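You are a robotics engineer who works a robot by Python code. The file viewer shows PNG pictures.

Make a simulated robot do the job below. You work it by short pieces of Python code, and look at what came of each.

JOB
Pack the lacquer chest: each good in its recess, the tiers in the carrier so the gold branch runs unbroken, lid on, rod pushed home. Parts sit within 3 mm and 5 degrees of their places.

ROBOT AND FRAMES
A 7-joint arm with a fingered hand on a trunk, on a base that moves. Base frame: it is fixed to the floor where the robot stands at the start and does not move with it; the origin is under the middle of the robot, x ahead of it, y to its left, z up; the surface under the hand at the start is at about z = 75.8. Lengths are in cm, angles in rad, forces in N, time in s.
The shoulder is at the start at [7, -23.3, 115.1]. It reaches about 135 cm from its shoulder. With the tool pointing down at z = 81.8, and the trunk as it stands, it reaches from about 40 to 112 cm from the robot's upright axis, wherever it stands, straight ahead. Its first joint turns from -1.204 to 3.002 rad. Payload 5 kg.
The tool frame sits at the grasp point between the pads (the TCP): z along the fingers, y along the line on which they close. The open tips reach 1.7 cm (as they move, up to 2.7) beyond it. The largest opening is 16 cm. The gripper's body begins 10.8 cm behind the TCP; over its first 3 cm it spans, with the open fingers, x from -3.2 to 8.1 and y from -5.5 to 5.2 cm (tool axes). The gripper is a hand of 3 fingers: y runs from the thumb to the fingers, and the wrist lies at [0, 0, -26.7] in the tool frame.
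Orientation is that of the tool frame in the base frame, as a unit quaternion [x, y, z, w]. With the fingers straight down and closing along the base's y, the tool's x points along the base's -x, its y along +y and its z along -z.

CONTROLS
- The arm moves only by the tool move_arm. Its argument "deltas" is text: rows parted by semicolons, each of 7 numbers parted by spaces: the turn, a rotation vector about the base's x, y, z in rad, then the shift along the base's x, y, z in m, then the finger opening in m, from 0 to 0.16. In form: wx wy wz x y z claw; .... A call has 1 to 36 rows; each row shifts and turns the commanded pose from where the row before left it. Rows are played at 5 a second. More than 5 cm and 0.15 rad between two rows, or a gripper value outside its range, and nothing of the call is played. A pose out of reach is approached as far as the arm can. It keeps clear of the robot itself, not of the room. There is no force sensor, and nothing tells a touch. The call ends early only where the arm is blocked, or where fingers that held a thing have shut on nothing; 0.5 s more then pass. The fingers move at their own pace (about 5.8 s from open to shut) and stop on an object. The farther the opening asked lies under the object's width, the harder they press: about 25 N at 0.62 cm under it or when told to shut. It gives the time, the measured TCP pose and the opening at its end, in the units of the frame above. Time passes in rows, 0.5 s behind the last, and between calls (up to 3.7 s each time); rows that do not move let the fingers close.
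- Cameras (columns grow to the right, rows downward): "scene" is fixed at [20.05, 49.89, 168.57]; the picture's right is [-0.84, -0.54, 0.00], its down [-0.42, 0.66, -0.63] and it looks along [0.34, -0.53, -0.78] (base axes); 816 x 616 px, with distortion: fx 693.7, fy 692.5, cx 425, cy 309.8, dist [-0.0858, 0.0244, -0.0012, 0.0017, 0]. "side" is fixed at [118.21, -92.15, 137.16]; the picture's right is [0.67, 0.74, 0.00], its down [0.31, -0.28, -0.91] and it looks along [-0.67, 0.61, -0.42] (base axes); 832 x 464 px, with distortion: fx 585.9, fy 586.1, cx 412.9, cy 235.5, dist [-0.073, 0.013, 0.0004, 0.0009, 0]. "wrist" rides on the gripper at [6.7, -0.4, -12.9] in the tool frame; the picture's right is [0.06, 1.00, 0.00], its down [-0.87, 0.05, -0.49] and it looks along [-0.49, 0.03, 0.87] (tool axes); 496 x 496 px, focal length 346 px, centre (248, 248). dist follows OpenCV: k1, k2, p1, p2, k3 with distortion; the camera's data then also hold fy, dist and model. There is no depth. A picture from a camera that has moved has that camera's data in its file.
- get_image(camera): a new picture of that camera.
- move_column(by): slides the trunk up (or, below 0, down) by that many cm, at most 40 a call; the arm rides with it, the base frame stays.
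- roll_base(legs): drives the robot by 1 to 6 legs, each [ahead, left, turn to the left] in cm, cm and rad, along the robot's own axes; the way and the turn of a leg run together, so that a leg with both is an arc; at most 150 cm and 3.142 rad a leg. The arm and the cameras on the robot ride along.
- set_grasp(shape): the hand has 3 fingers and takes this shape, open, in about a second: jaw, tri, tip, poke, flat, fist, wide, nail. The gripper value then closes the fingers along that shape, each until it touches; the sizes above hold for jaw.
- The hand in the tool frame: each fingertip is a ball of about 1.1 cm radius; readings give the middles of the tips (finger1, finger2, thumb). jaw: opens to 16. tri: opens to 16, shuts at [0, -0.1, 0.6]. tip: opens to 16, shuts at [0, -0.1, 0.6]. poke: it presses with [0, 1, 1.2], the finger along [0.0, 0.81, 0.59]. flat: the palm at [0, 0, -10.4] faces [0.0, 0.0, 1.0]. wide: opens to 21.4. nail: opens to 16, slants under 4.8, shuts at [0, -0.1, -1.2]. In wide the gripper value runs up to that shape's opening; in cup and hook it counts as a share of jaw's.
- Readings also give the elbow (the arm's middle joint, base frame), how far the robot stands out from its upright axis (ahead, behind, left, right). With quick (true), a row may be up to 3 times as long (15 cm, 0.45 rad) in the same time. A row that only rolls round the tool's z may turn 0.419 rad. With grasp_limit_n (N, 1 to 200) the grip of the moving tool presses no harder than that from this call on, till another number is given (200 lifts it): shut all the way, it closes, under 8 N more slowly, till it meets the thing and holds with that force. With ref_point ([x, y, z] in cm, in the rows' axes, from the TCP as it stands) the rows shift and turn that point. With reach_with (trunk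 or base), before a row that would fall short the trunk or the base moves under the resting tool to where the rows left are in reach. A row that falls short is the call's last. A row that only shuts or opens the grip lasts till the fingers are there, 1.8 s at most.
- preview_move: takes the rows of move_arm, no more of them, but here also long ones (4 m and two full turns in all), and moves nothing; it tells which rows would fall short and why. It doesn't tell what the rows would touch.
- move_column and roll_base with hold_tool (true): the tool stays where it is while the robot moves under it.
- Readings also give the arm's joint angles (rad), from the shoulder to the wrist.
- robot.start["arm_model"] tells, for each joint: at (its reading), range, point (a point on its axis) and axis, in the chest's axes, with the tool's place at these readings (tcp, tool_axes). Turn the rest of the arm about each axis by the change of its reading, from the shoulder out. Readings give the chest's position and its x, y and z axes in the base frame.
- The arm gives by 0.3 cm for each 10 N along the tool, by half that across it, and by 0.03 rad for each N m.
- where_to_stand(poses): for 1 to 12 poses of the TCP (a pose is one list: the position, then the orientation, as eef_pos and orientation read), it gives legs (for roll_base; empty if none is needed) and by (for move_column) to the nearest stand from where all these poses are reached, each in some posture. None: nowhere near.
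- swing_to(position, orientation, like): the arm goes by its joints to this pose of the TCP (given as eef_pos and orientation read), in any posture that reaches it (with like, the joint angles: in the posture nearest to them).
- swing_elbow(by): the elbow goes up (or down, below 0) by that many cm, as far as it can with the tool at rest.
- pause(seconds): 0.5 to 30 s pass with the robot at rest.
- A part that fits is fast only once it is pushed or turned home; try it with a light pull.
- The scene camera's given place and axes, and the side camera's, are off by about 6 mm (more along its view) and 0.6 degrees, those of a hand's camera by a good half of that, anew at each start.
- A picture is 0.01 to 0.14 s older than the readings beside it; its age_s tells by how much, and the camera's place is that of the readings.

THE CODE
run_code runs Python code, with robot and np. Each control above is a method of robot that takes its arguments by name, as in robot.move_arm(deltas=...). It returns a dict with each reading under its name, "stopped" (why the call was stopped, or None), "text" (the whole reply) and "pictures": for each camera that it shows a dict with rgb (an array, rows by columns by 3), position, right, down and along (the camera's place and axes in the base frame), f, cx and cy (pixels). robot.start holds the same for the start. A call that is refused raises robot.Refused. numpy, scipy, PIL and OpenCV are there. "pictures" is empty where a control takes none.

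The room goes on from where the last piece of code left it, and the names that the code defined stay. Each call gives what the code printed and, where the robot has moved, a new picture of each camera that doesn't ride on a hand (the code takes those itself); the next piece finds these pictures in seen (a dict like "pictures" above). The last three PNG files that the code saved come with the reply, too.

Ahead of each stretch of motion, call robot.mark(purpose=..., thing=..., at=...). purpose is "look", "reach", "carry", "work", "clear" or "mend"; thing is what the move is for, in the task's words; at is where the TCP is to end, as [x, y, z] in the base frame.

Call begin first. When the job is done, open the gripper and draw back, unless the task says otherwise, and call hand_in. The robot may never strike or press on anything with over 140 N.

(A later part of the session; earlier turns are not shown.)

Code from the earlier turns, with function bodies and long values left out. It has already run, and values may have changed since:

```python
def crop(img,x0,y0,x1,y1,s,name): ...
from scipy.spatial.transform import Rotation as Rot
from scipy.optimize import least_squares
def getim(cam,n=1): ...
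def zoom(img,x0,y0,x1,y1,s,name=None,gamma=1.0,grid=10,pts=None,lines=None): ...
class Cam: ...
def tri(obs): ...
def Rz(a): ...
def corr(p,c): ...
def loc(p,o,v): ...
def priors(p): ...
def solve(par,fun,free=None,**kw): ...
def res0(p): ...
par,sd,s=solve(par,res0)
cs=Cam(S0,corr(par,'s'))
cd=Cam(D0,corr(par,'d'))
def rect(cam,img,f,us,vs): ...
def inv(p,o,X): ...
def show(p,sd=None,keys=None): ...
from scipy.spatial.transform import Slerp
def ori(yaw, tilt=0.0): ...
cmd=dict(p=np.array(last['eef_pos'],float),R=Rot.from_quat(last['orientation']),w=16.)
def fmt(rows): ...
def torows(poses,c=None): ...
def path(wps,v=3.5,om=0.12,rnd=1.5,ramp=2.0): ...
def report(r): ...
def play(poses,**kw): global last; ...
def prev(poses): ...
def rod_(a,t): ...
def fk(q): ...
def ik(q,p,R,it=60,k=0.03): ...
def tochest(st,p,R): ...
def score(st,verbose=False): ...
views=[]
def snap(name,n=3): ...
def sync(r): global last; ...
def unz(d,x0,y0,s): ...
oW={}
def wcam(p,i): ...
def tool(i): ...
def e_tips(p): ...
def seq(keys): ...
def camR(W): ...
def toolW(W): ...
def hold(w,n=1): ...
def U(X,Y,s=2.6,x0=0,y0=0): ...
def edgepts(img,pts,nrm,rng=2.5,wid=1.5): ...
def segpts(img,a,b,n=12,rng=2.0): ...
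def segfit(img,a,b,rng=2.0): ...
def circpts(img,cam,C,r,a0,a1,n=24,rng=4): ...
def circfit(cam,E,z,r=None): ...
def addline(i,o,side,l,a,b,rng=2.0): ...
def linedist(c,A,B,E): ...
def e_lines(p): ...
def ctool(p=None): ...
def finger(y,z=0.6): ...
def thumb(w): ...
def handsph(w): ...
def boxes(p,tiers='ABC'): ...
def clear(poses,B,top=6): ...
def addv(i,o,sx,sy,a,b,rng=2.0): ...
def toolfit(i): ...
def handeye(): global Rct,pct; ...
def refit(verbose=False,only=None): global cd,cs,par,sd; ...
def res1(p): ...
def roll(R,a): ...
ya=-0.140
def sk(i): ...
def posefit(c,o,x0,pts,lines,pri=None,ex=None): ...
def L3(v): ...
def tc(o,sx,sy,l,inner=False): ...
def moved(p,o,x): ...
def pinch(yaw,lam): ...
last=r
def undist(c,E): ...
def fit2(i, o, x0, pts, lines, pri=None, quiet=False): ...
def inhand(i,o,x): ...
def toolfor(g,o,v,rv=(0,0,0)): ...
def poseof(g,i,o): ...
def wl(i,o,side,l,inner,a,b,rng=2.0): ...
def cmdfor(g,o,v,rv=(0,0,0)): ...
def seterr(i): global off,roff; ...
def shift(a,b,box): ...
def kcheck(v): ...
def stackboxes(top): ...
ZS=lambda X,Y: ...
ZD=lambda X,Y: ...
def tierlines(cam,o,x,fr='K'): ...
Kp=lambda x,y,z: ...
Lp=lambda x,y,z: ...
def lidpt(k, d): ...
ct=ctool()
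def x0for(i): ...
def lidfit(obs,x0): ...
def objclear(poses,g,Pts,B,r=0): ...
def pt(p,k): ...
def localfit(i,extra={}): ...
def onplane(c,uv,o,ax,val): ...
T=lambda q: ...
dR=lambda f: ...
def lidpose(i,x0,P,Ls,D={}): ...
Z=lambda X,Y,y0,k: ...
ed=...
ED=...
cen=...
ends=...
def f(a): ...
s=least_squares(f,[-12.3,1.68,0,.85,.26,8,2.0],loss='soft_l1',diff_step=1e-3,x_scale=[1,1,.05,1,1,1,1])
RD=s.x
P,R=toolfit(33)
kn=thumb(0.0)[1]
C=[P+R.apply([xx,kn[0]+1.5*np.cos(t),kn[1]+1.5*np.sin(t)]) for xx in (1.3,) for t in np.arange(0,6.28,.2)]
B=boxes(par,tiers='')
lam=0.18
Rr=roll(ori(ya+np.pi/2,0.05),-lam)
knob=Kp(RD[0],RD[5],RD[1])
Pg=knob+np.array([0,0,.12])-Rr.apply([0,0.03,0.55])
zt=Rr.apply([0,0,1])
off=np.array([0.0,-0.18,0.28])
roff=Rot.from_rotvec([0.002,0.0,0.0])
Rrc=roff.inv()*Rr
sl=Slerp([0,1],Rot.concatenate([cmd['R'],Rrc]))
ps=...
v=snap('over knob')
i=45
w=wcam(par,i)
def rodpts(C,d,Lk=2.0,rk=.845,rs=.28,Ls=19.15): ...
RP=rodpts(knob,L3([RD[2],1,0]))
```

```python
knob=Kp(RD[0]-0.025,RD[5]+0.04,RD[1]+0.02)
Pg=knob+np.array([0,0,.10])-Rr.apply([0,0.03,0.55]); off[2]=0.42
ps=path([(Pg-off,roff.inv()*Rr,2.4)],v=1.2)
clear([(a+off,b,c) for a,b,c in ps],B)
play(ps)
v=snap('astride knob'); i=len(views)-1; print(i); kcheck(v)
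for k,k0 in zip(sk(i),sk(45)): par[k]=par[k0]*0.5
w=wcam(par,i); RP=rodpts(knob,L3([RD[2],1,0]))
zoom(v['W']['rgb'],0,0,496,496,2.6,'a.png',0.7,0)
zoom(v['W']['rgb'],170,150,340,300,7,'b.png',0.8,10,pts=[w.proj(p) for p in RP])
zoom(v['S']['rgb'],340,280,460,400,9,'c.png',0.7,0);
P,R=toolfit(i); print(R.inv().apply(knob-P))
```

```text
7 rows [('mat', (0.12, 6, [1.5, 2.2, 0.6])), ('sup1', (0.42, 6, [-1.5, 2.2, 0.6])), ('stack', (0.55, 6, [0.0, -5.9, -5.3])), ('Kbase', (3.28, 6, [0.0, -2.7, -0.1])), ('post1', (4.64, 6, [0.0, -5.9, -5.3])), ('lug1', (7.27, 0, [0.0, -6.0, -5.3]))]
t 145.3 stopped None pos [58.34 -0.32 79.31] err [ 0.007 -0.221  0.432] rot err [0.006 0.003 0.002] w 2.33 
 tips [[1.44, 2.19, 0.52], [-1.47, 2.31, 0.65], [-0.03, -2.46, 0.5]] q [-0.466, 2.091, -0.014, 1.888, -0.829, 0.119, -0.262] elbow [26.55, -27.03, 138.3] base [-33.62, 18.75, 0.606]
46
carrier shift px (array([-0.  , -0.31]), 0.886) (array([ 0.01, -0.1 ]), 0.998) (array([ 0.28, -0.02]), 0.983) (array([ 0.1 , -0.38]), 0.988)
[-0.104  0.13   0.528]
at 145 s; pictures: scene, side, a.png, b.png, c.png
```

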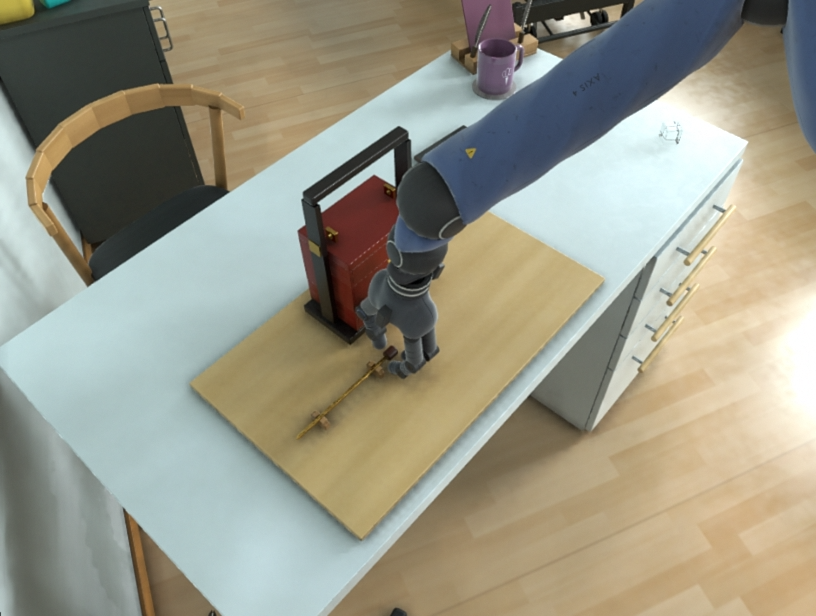

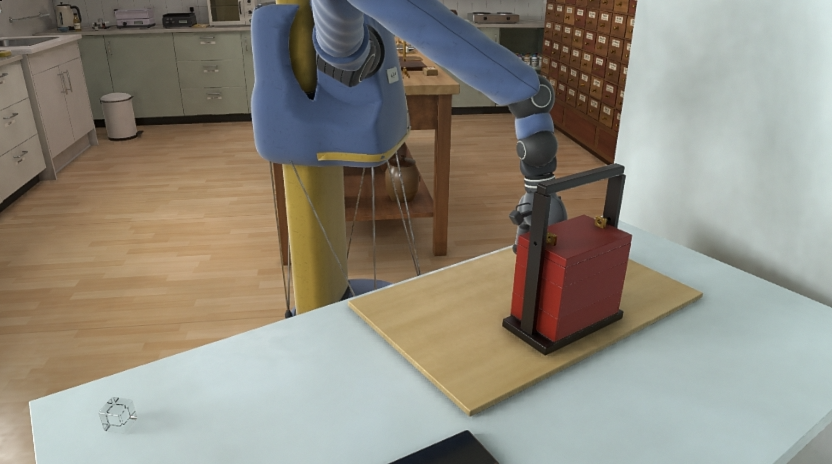

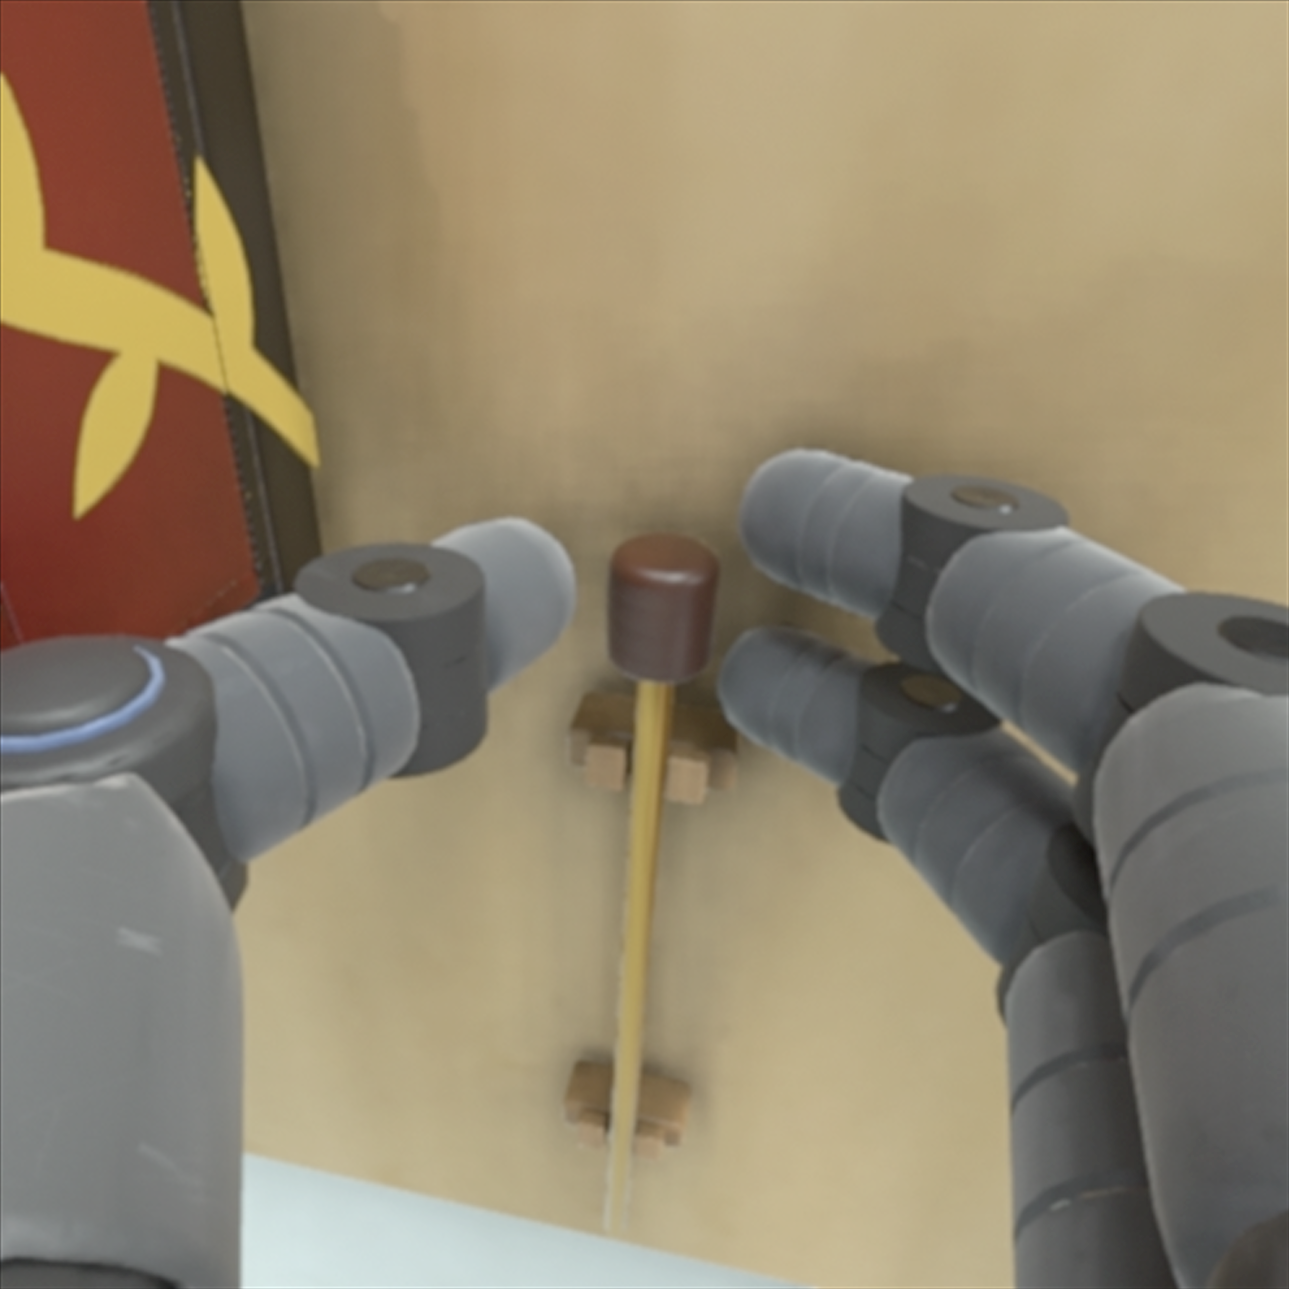

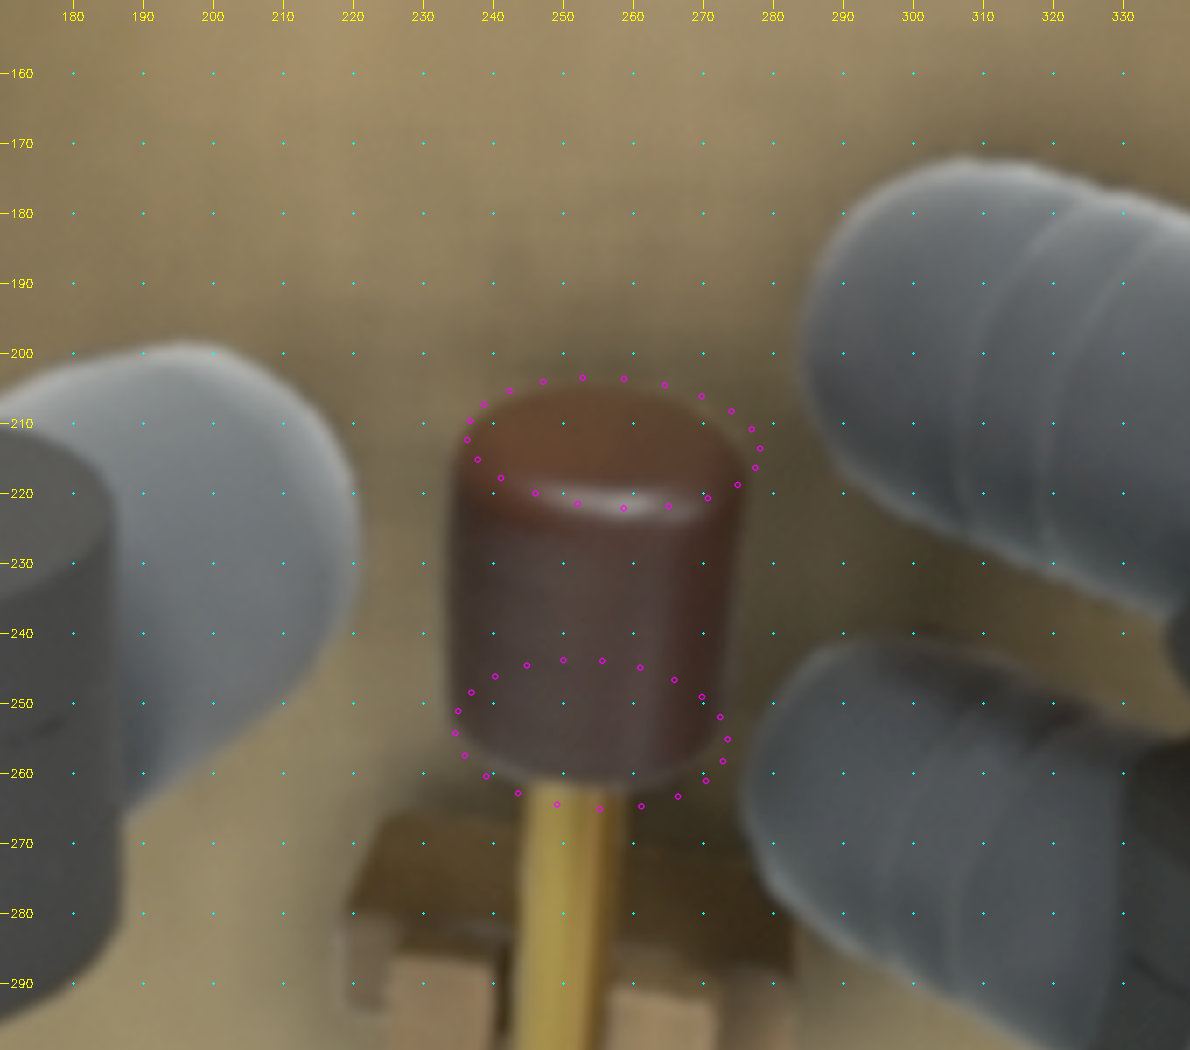

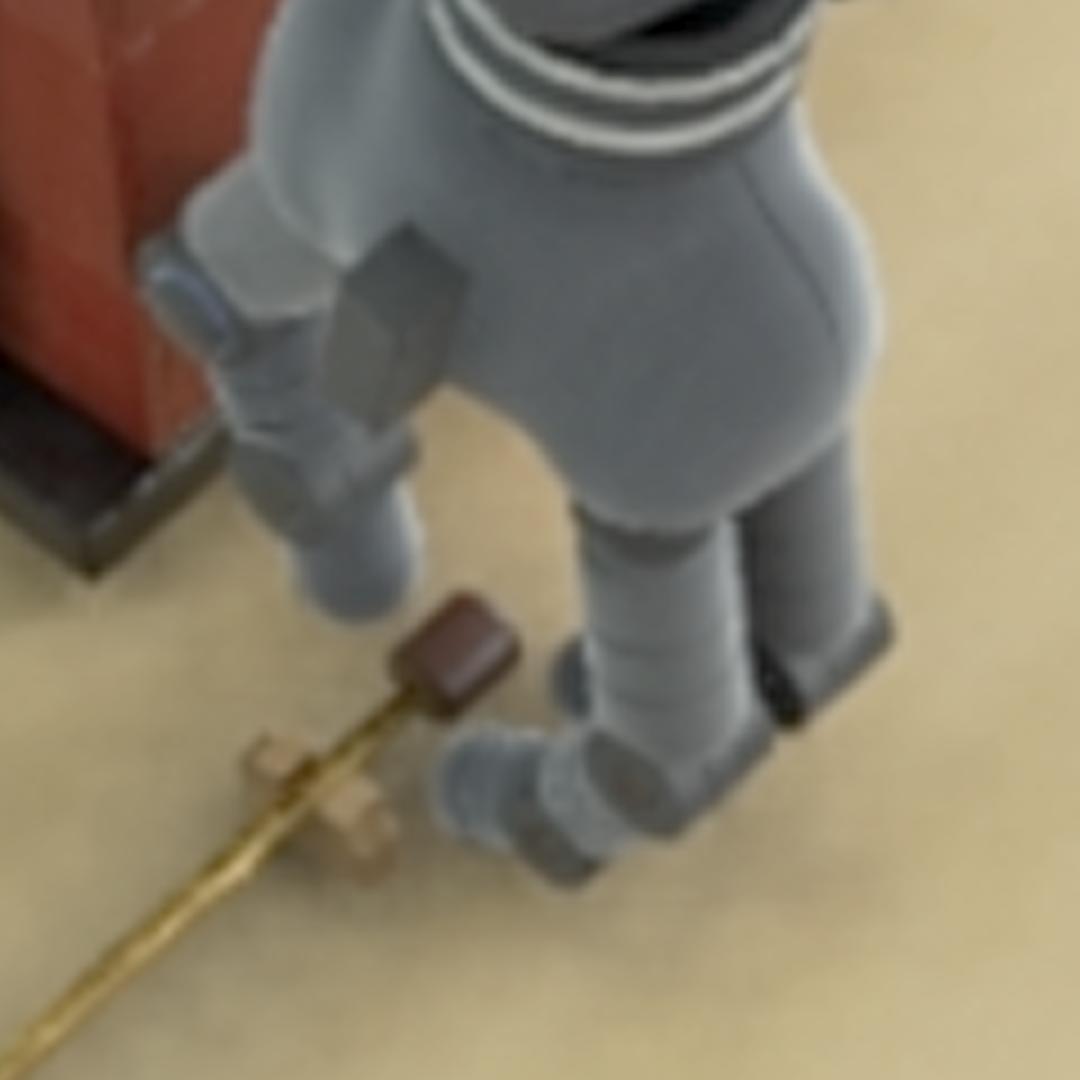

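```python
play(hold(1.9)+hold(0.3,2),grasp_limit_n=18)
v=snap('knob gripped'); i=len(views)-1; print(i)
zoom(v['W']['rgb'],0,0,496,496,2.6,'a.png',0.7,0)
if last['fingertips'][2][1]<-1.5:
    robot.mark(purpose='carry',thing='rod',at=[float(a) for a in Kp(0,-31,19.3)])
    p0=cmd['p'].copy(); R_=cmd['R']
    play([(p0+L3([-dx,0,dz]),R_,0.3) for dx,dz in ((0,.25),(0,.7),(0,1.4),(.1,2.2),(.25,3.0))],grasp_limit_n=18)
    v=snap('rod lifted'); i=len(views)-1; print(i); kcheck(v)
    zoom(v['W']['rgb'],0,0,496,496,2.6,'b.png',0.7,0)
zoom(v['S']['rgb'],280,290,450,450,7,'c.png',0.7,0);
```

```text
t 146.6 stopped None pos [58.34 -0.31 79.12] err [ 0.007 -0.211  0.242] rot err [0.005 0.003 0.003] w 1.72 
 tips [[1.6, 1.6, 0.5], [-1.44, 1.74, 0.61], [0.03, -1.67, 0.31]] q [-0.466, 2.091, -0.014, 1.888, -0.829, 0.117, -0.264] elbow [26.55, -27.03, 138.3] base [-33.62, 18.75, 0.606]
47
t 148.1 stopped None pos [58.14 -0.23 82.15] err [ 0.054 -0.166  0.272] rot err [0.004 0.002 0.004] w 1.49 
 tips [[1.6, 1.6, 0.5], [-1.44, 1.74, 0.61], [-0.02, -1.67, 0.41]] q [-0.405, 2.105, -0.028, 1.902, -0.862, 0.147, -0.258] elbow [25.36, -27.24, 140.16] base [-33.62, 18.75, 0.606]
48
carrier shift px (array([-0.02, -0.31]), 0.886) (array([ 0.01, -0.11]), 0.998) (array([ 0.26, -0.03]), 0.983) (array([ 0.09, -0.36]), 0.988)
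at 148 s; pictures: scene, side, a.png, b.png, c.png
```

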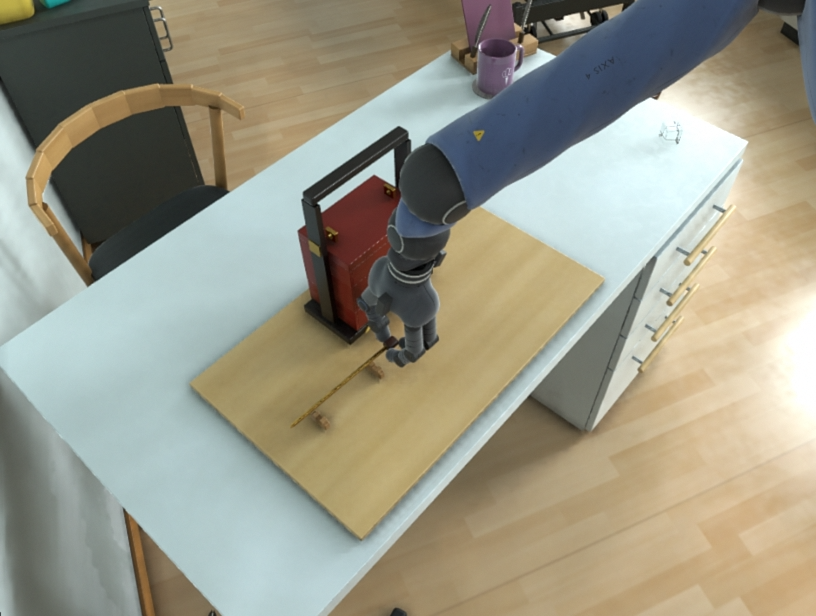

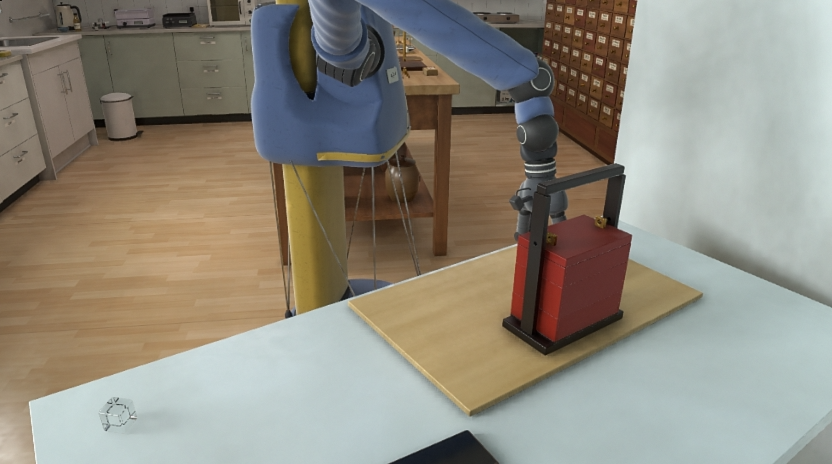

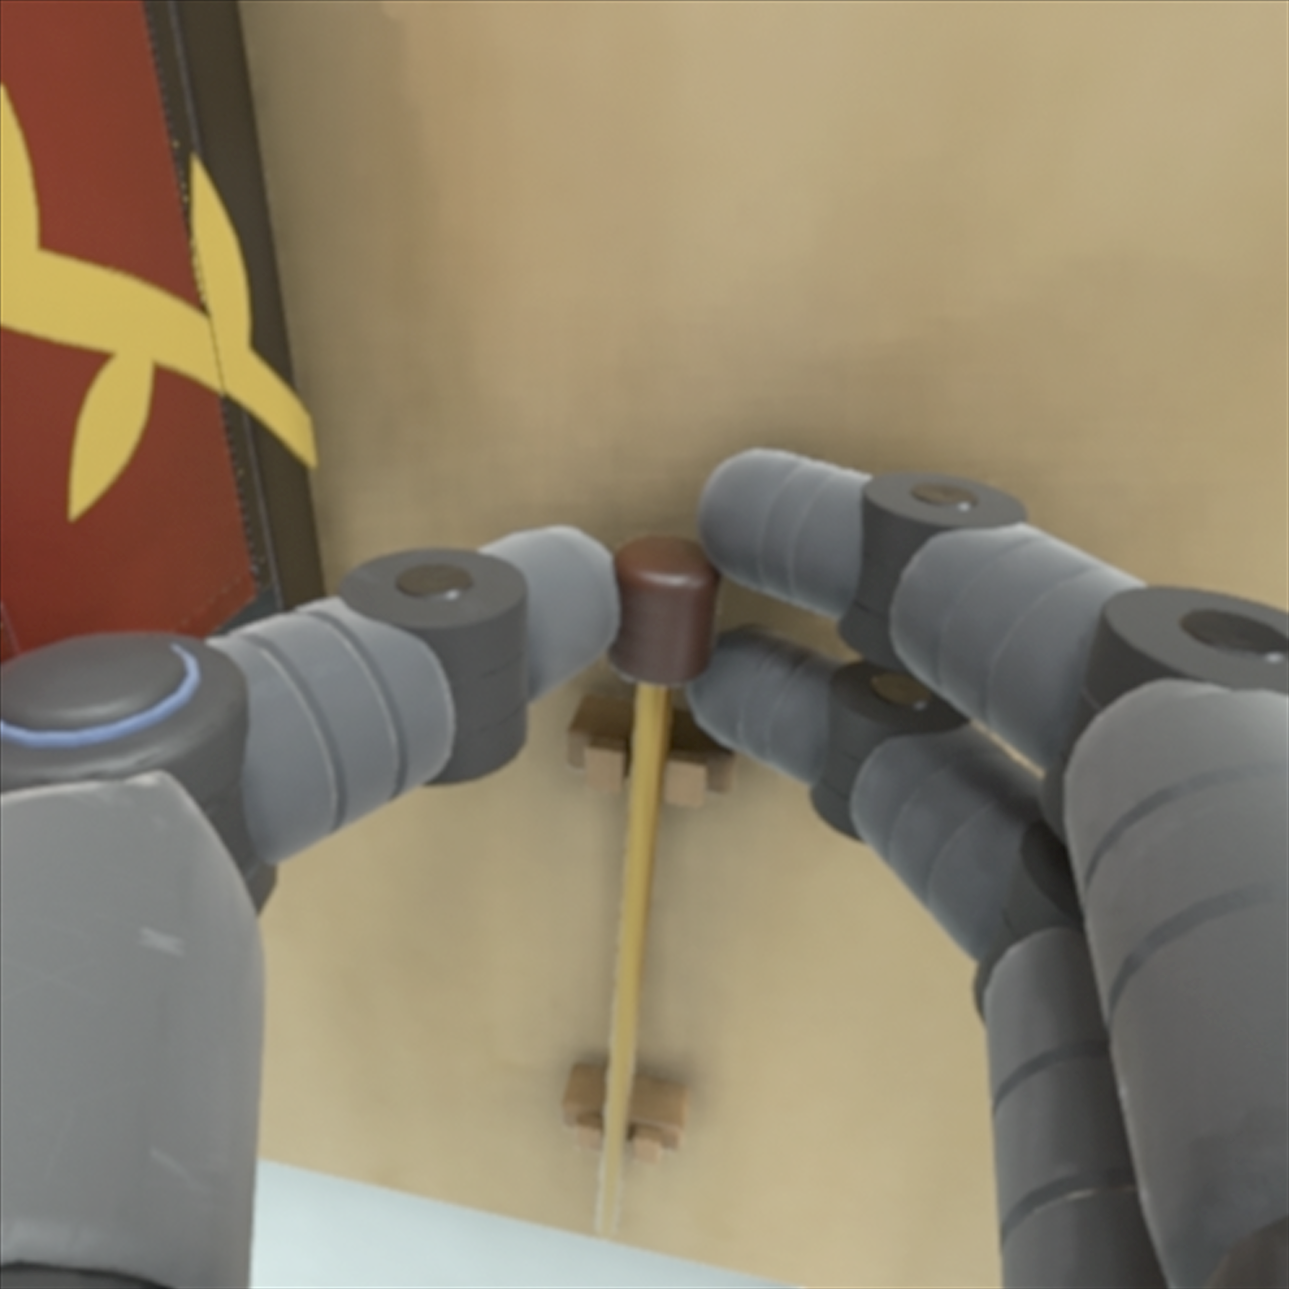

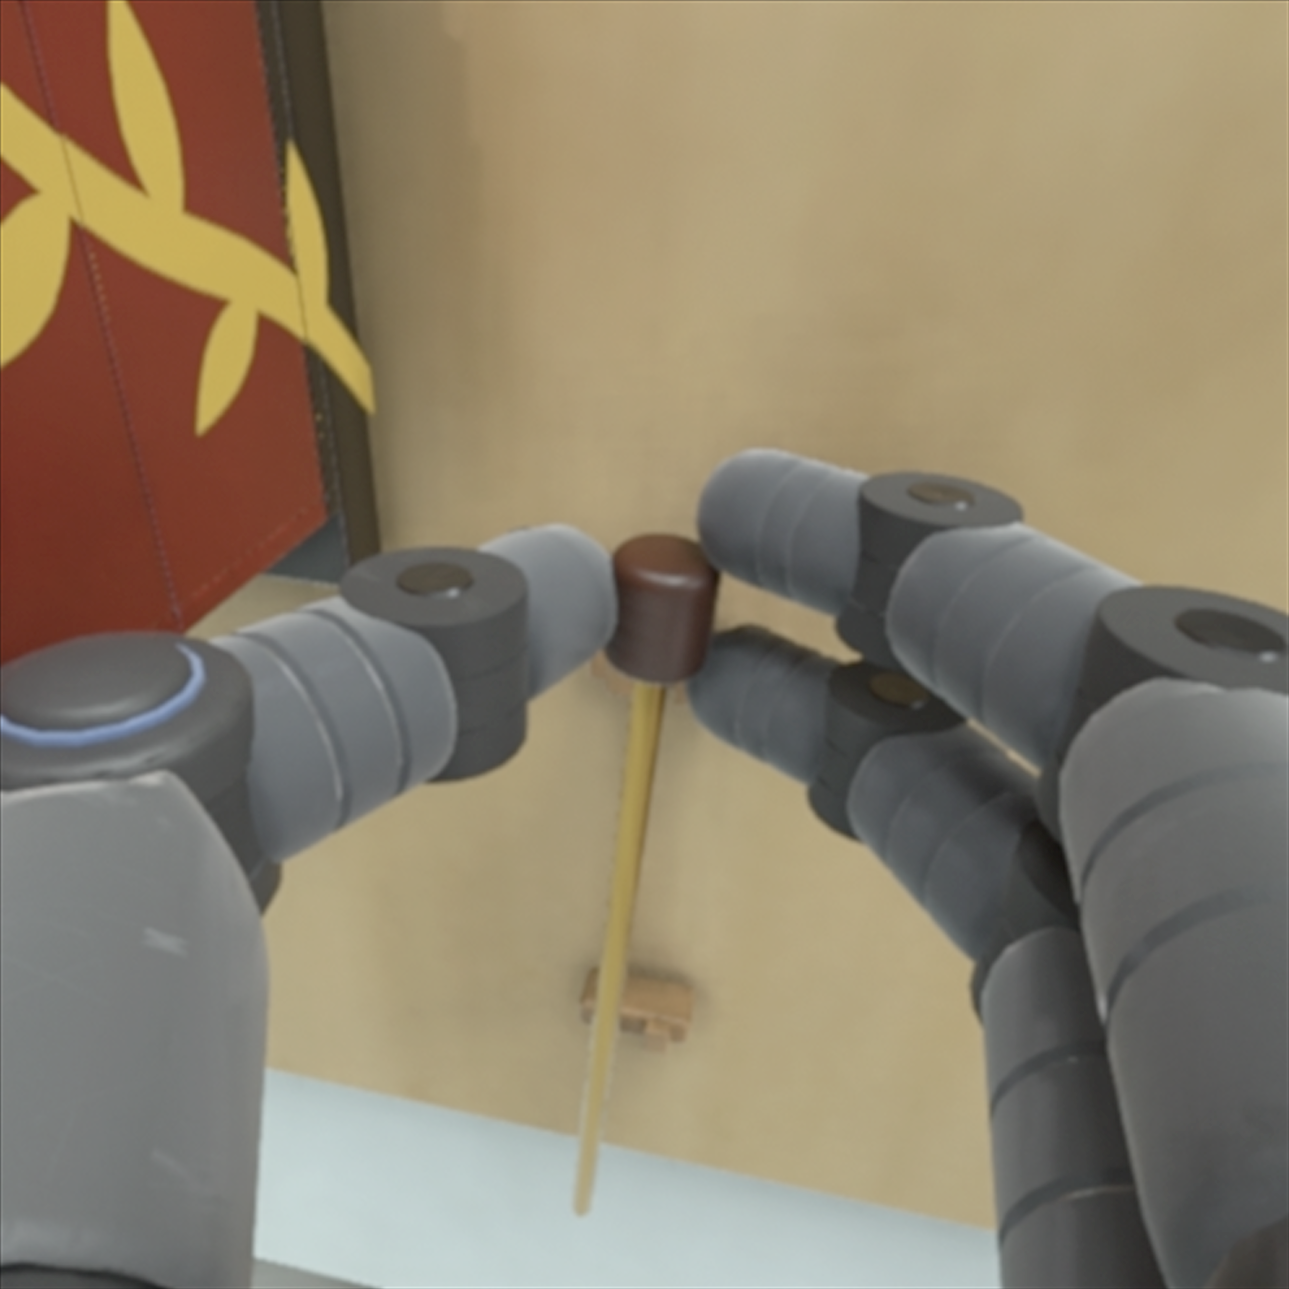

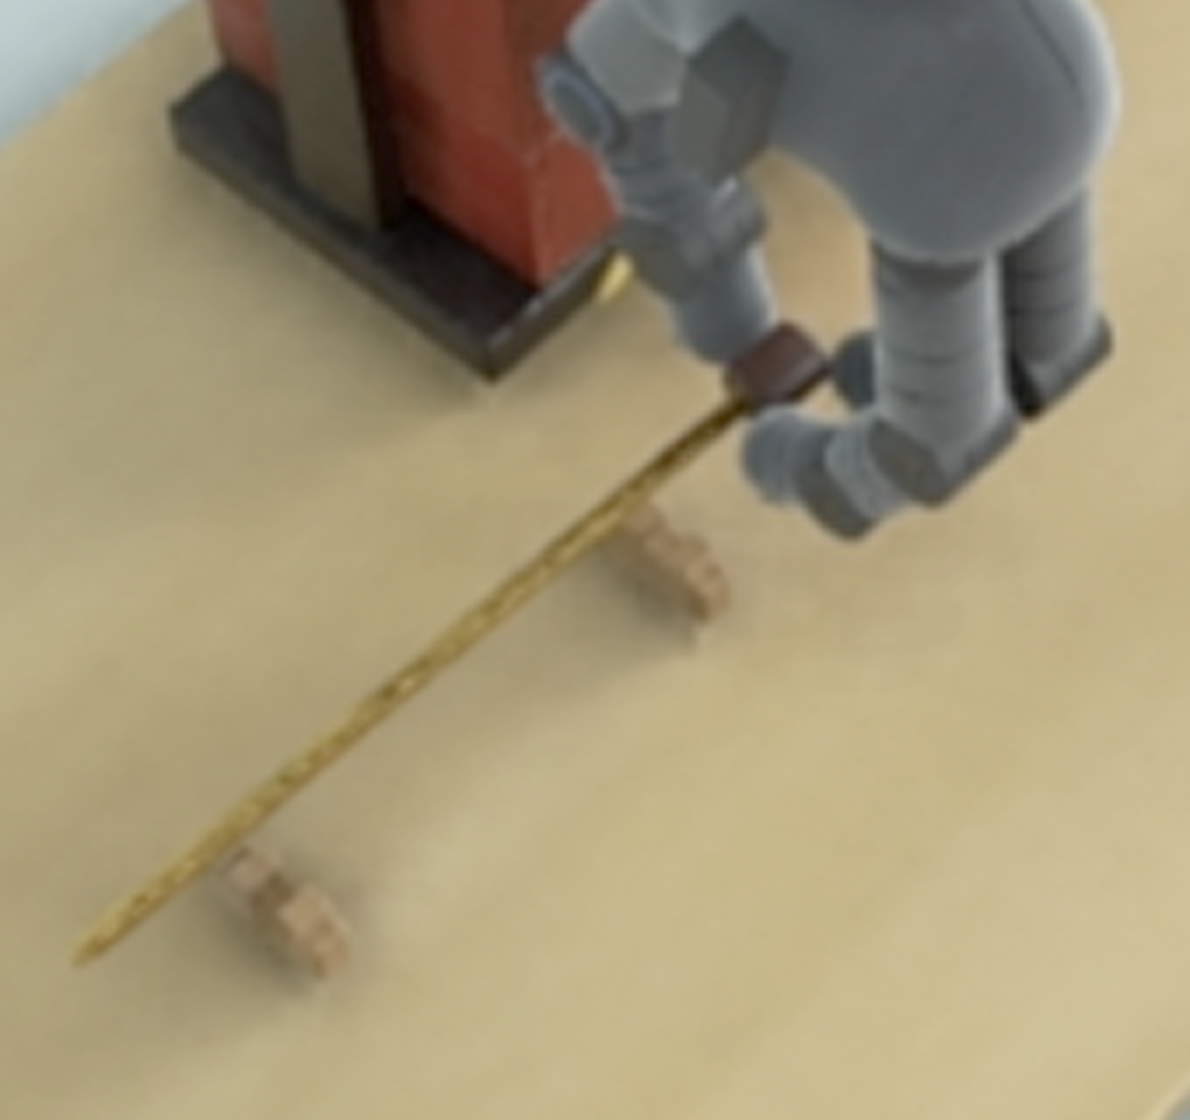

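```python
Lr=20.15
def rodhand(uv,kc):
    d=ct.ray(np.array(uv,float)); d/=np.linalg.norm(d); o=ct.pos-kc; t=-o@d+np.sqrt((o@d)**2-o@o+Lr**2); tip=ct.pos+t*d
    return kc,(tip-kc)/Lr
kc,dr=rodhand(U(582,1214),np.array([-.09,.06,.55])); print(dr,Rot.from_rotvec([0,0,-ya]).apply(Rr.apply(dr)))
for k,k0 in zip(sk(48),sk(45)): par[k]=par[k0]*0.5
P,R=toolfit(48); print(cs.proj(P+R.apply(kc+Lr*dr)),U(75,967,7,280,290))
def rodR(dr,Rbase,dK=(0,1,0)):
    a=Rbase.apply(dr); b=L3(np.array(dK,float)/np.linalg.norm(dK)); c=np.cross(a,b); return Rot.from_rotvec(c/np.linalg.norm(c)*np.arcsin(np.linalg.norm(c)))*Rbase
Ri=rodR(dr,Rr); off=np.array([0.02,-0.18,0.25]); roff=Rot.from_rotvec([0.004,0.002,0.002]); Ric=roff.inv()*Ri
kp=lambda x,y,z: Kp(x,y,z)-Ri.apply(kc)-off
sl=Slerp([0,1],Rot.concatenate([cmd['R'],Ric]))
HX,HZ=0.04,18.72
ps=path([(kp(-13.6,2,11.5),sl(.4),0.3,2.4),(kp(-13.0,-16,18.5),sl(1),0.3,3.0),(kp(-7.5,-30,19.2),Ric,0.3,2.8),(kp(-1.8,-32.4,18.9),Ric,0.3,2.0),(kp(HX,-9.73-1.5-Lr,HZ),Ric,0.3,1.0)],rnd=2.0)
clear([(a+off,b,1.6) for a,b,c in ps],B)
m=objclear(ps,(kc,Rot.identity()),np.array([dr*t for t in np.linspace(0,Lr,41)]),B,0.28); prev(ps)
if m>0.8:
    play(ps,grasp_limit_n=18)
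    v=snap('rod before hole'); i=len(views)-1; print(i); kcheck(v)
    zoom(v['W']['rgb'],0,0,496,496,2.6,'a.png',0.7,0)
    zoom(v['S']['rgb'],370,90,520,230,8,'b.png',0.7,0)
    zoom(v['D']['rgb'],400,200,570,310,8,'c.png',0.7,0);
```

```text
[-0.996 -0.038  0.076] [ 0.051  0.999 -0.018]
[290.569 426.548] [290.286 427.714]
25 rows [('stack', (0.98, 0, [0.0, -5.7, -5.2])), ('sup1', (1.71, 0, [-1.5, 1.8, 0.6])), ('mat', (3.12, 0, [1.5, 1.8, 0.6])), ('Kbase', (5.02, 0, [0.0, -2.0, 0.5])), ('post1', (5.08, 0, [0.0, -5.7, -5.2])), ('post-1', (5.72, 9, [0.0, -5.7, -5.2]))]
[('post-1', (1.28, 24)), ('stack', (1.99, 17)), ('sup2', (2.08, 0)), ('sup1', (2.27, 0)), ('mat', (4.0, 0)), ('lug-1', (4.39, 24))]
every row is in reach
fingertips at the last pose, as now bent (base frame): [[63.4, -42.4, 95.5], [63.6, -39.4, 95.6], [66.7, -41.2, 96.3]]
t 153.6 stopped None pos [ 65.13 -41.13  96.51] err [ 0.149 -0.257  0.43 ] rot err [0.001 0.001 0.   ] w 1.53 
 tips [[1.6, 1.6, 0.5], [-1.44, 1.74, 0.61], [-0.02, -1.67, 0.41]] q [0.045, 2.135, -0.679, 1.339, -0.843, 0.646, -0.981] elbow [14.8, -34.95, 143.37] base [-33.62, 18.75, 0.606]
49
carrier shift px (array([-0.01, -0.31]), 0.884) (array([ 0.01, -0.08]), 0.999) (array([ 0.26, -0.01]), 0.984) (array([ 0.11, -0.37]), 0.988)
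at 154 s; pictures: scene, side, a.png, b.png, c.png
```

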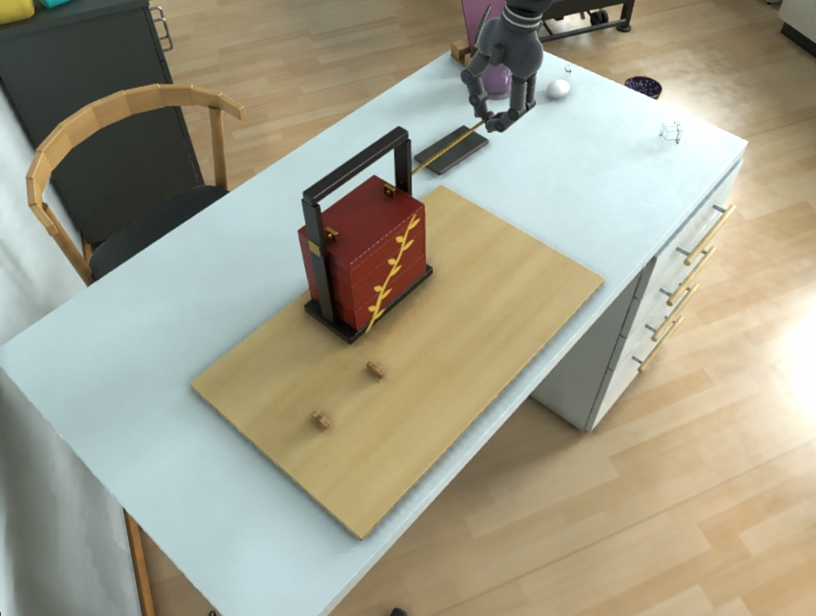

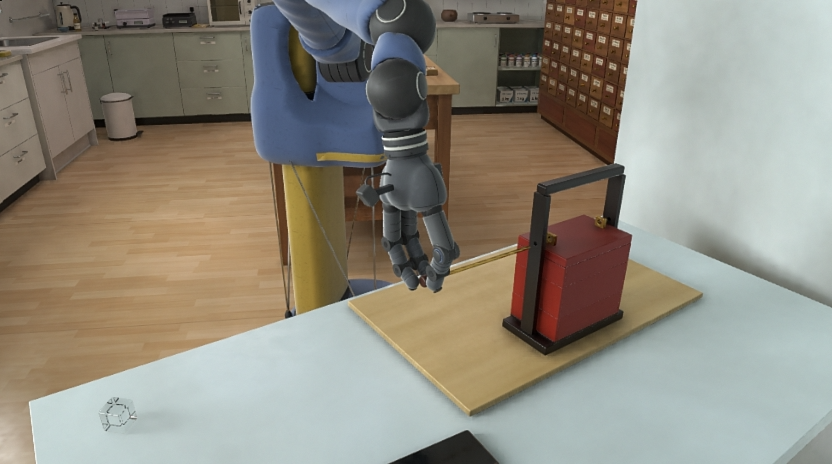

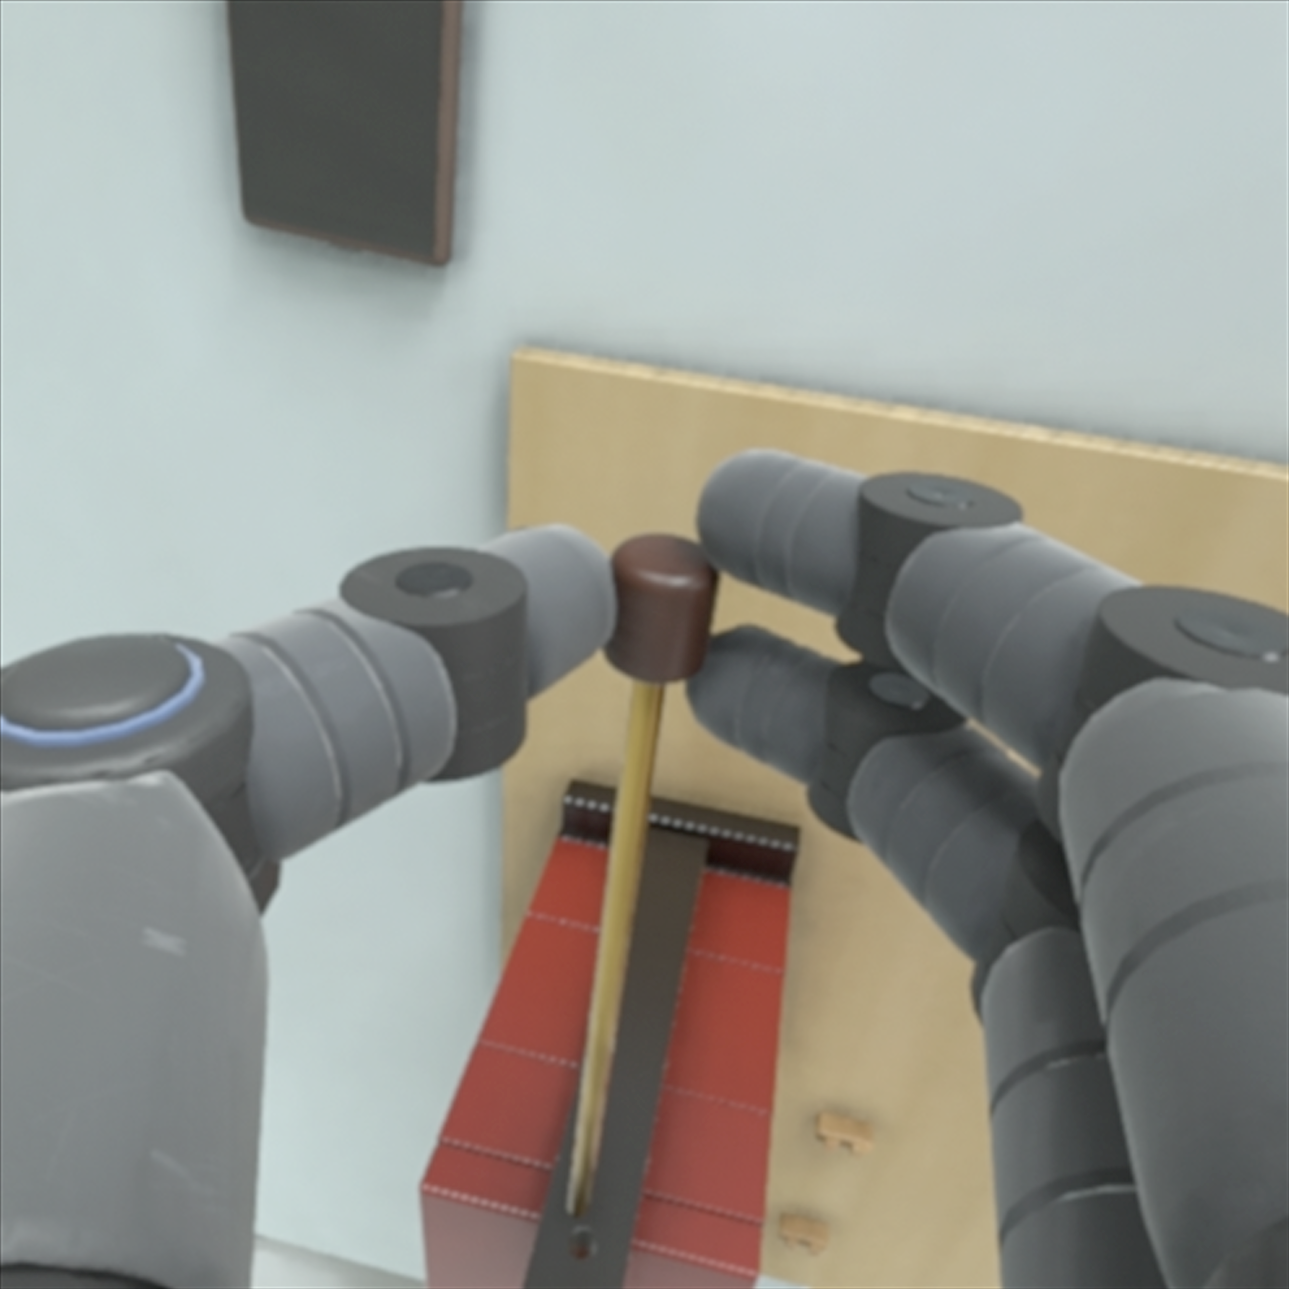

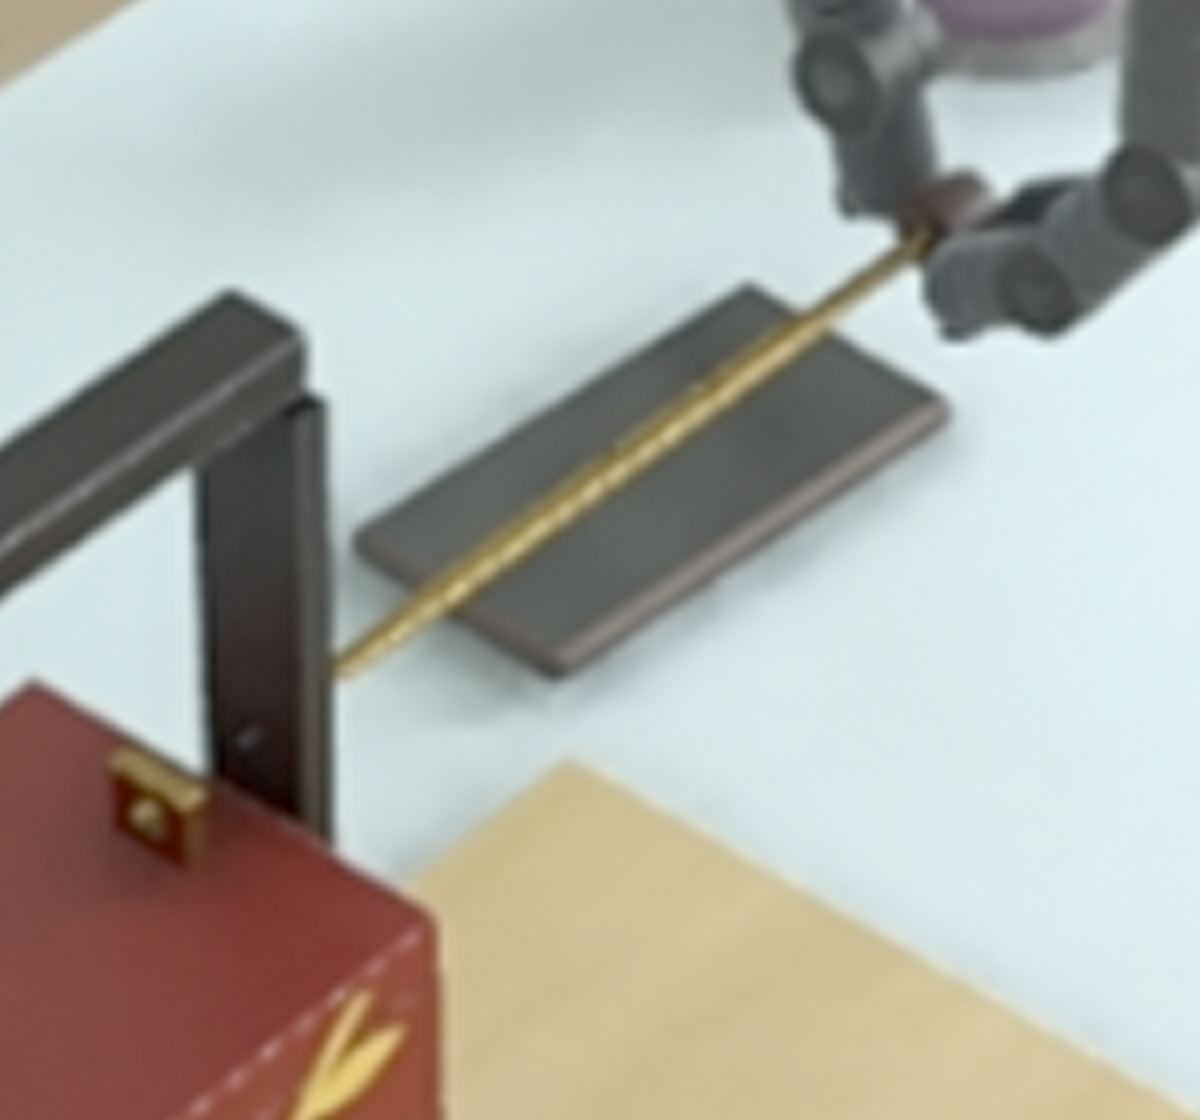

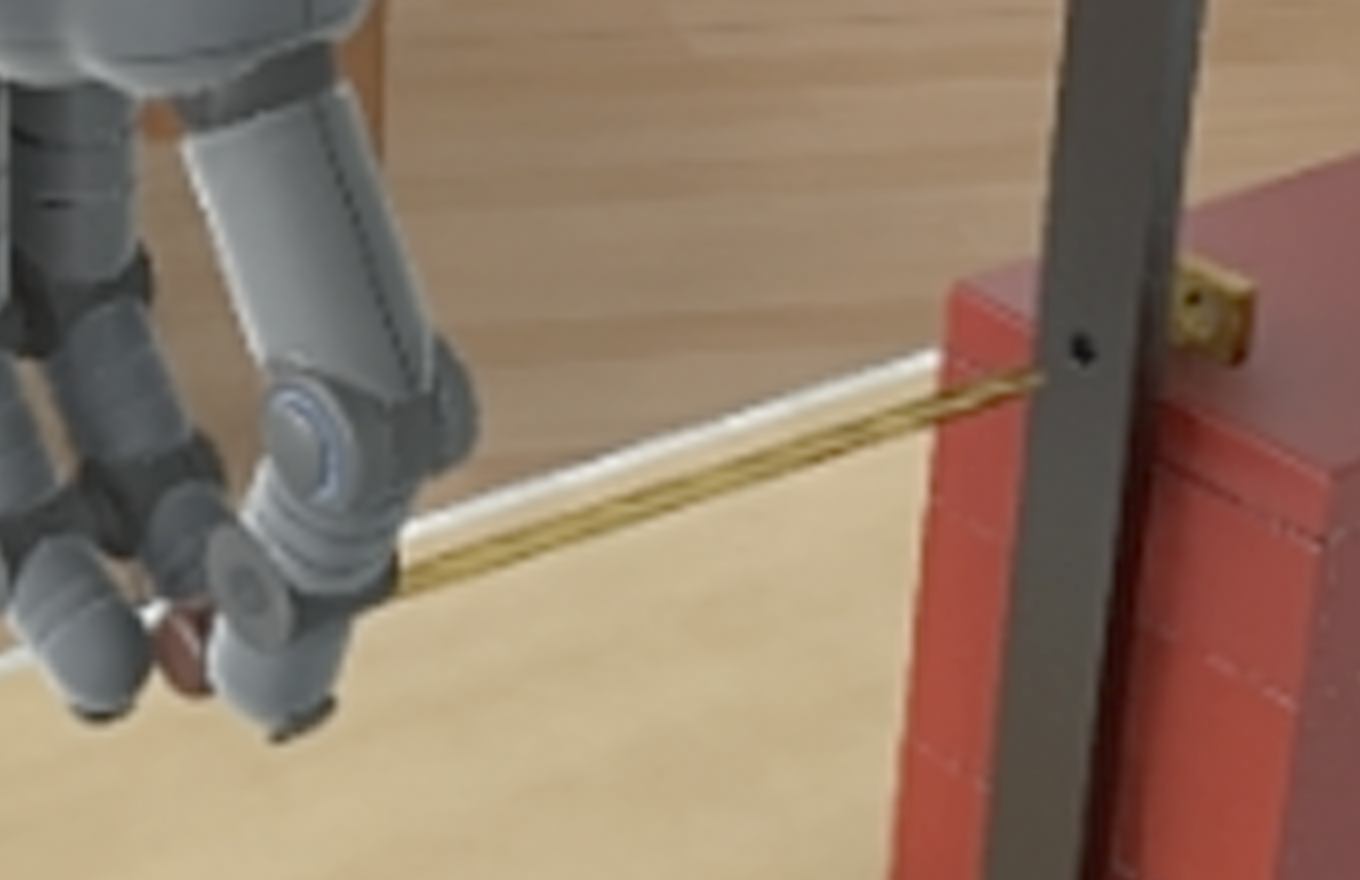

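```python
i=49; v=views[i]
oW[i]=unz({('M',1,-1,'t'):(511,357),('K',1,-1,'b'):(572,779),('K',-1,-1,'b'):(801,827)},0,0,2.6)
addv(i,'Po',-1,-1,(700,885),(623,1280)); addv(i,'Po',1,-1,(570,1115),(524,1283))
addline(i,'M','+x','t',(511,370),(508,510))
localfit(i); w=wcam(par,i)
H=lambda y: Kp(HX,y,HZ)
ring=lambda y,r:[Kp(HX+r*np.cos(a),y,HZ+r*np.sin(a)) for a in np.arange(0,6.28,.785)]
zoom(v['W']['rgb'],195,440,255,496,20,'a.png',0.6,5,pts=[w.proj(p) for p in ring(-9.734,.38)])
zoom(v['S']['rgb'],380,105,500,200,11,'b.png',0.7,10,pts=[cs.proj(H(y)) for y in (-6.0,-8.814,-12,-14,-18,-22,-26,-28,-30)])
zoom(v['D']['rgb'],445,230,560,280,12,'c.png',0.7,10,pts=[cd.proj(H(y)) for y in (-6.55,-9.734,-11.2,-12,-14,-18,-22,-26,-28)]);
```

```text
{'v49_0': 0.0241, 'v49_1': 0.0106, 'v49_2': 0.0824, 'v49_3': -0.0003, 'v49_4': 0.0009, 'v49_5': 0.0011} [ 0.1  0.6 -0.7 -0.1 -0.3 -0.2  1.1 -0.1  0.1 -1.1  0.7  0.6  0.6  0.2  0.6 -0.2  0.8  0.9]
at 154 s; pictures: a.png, b.png, c.png
```

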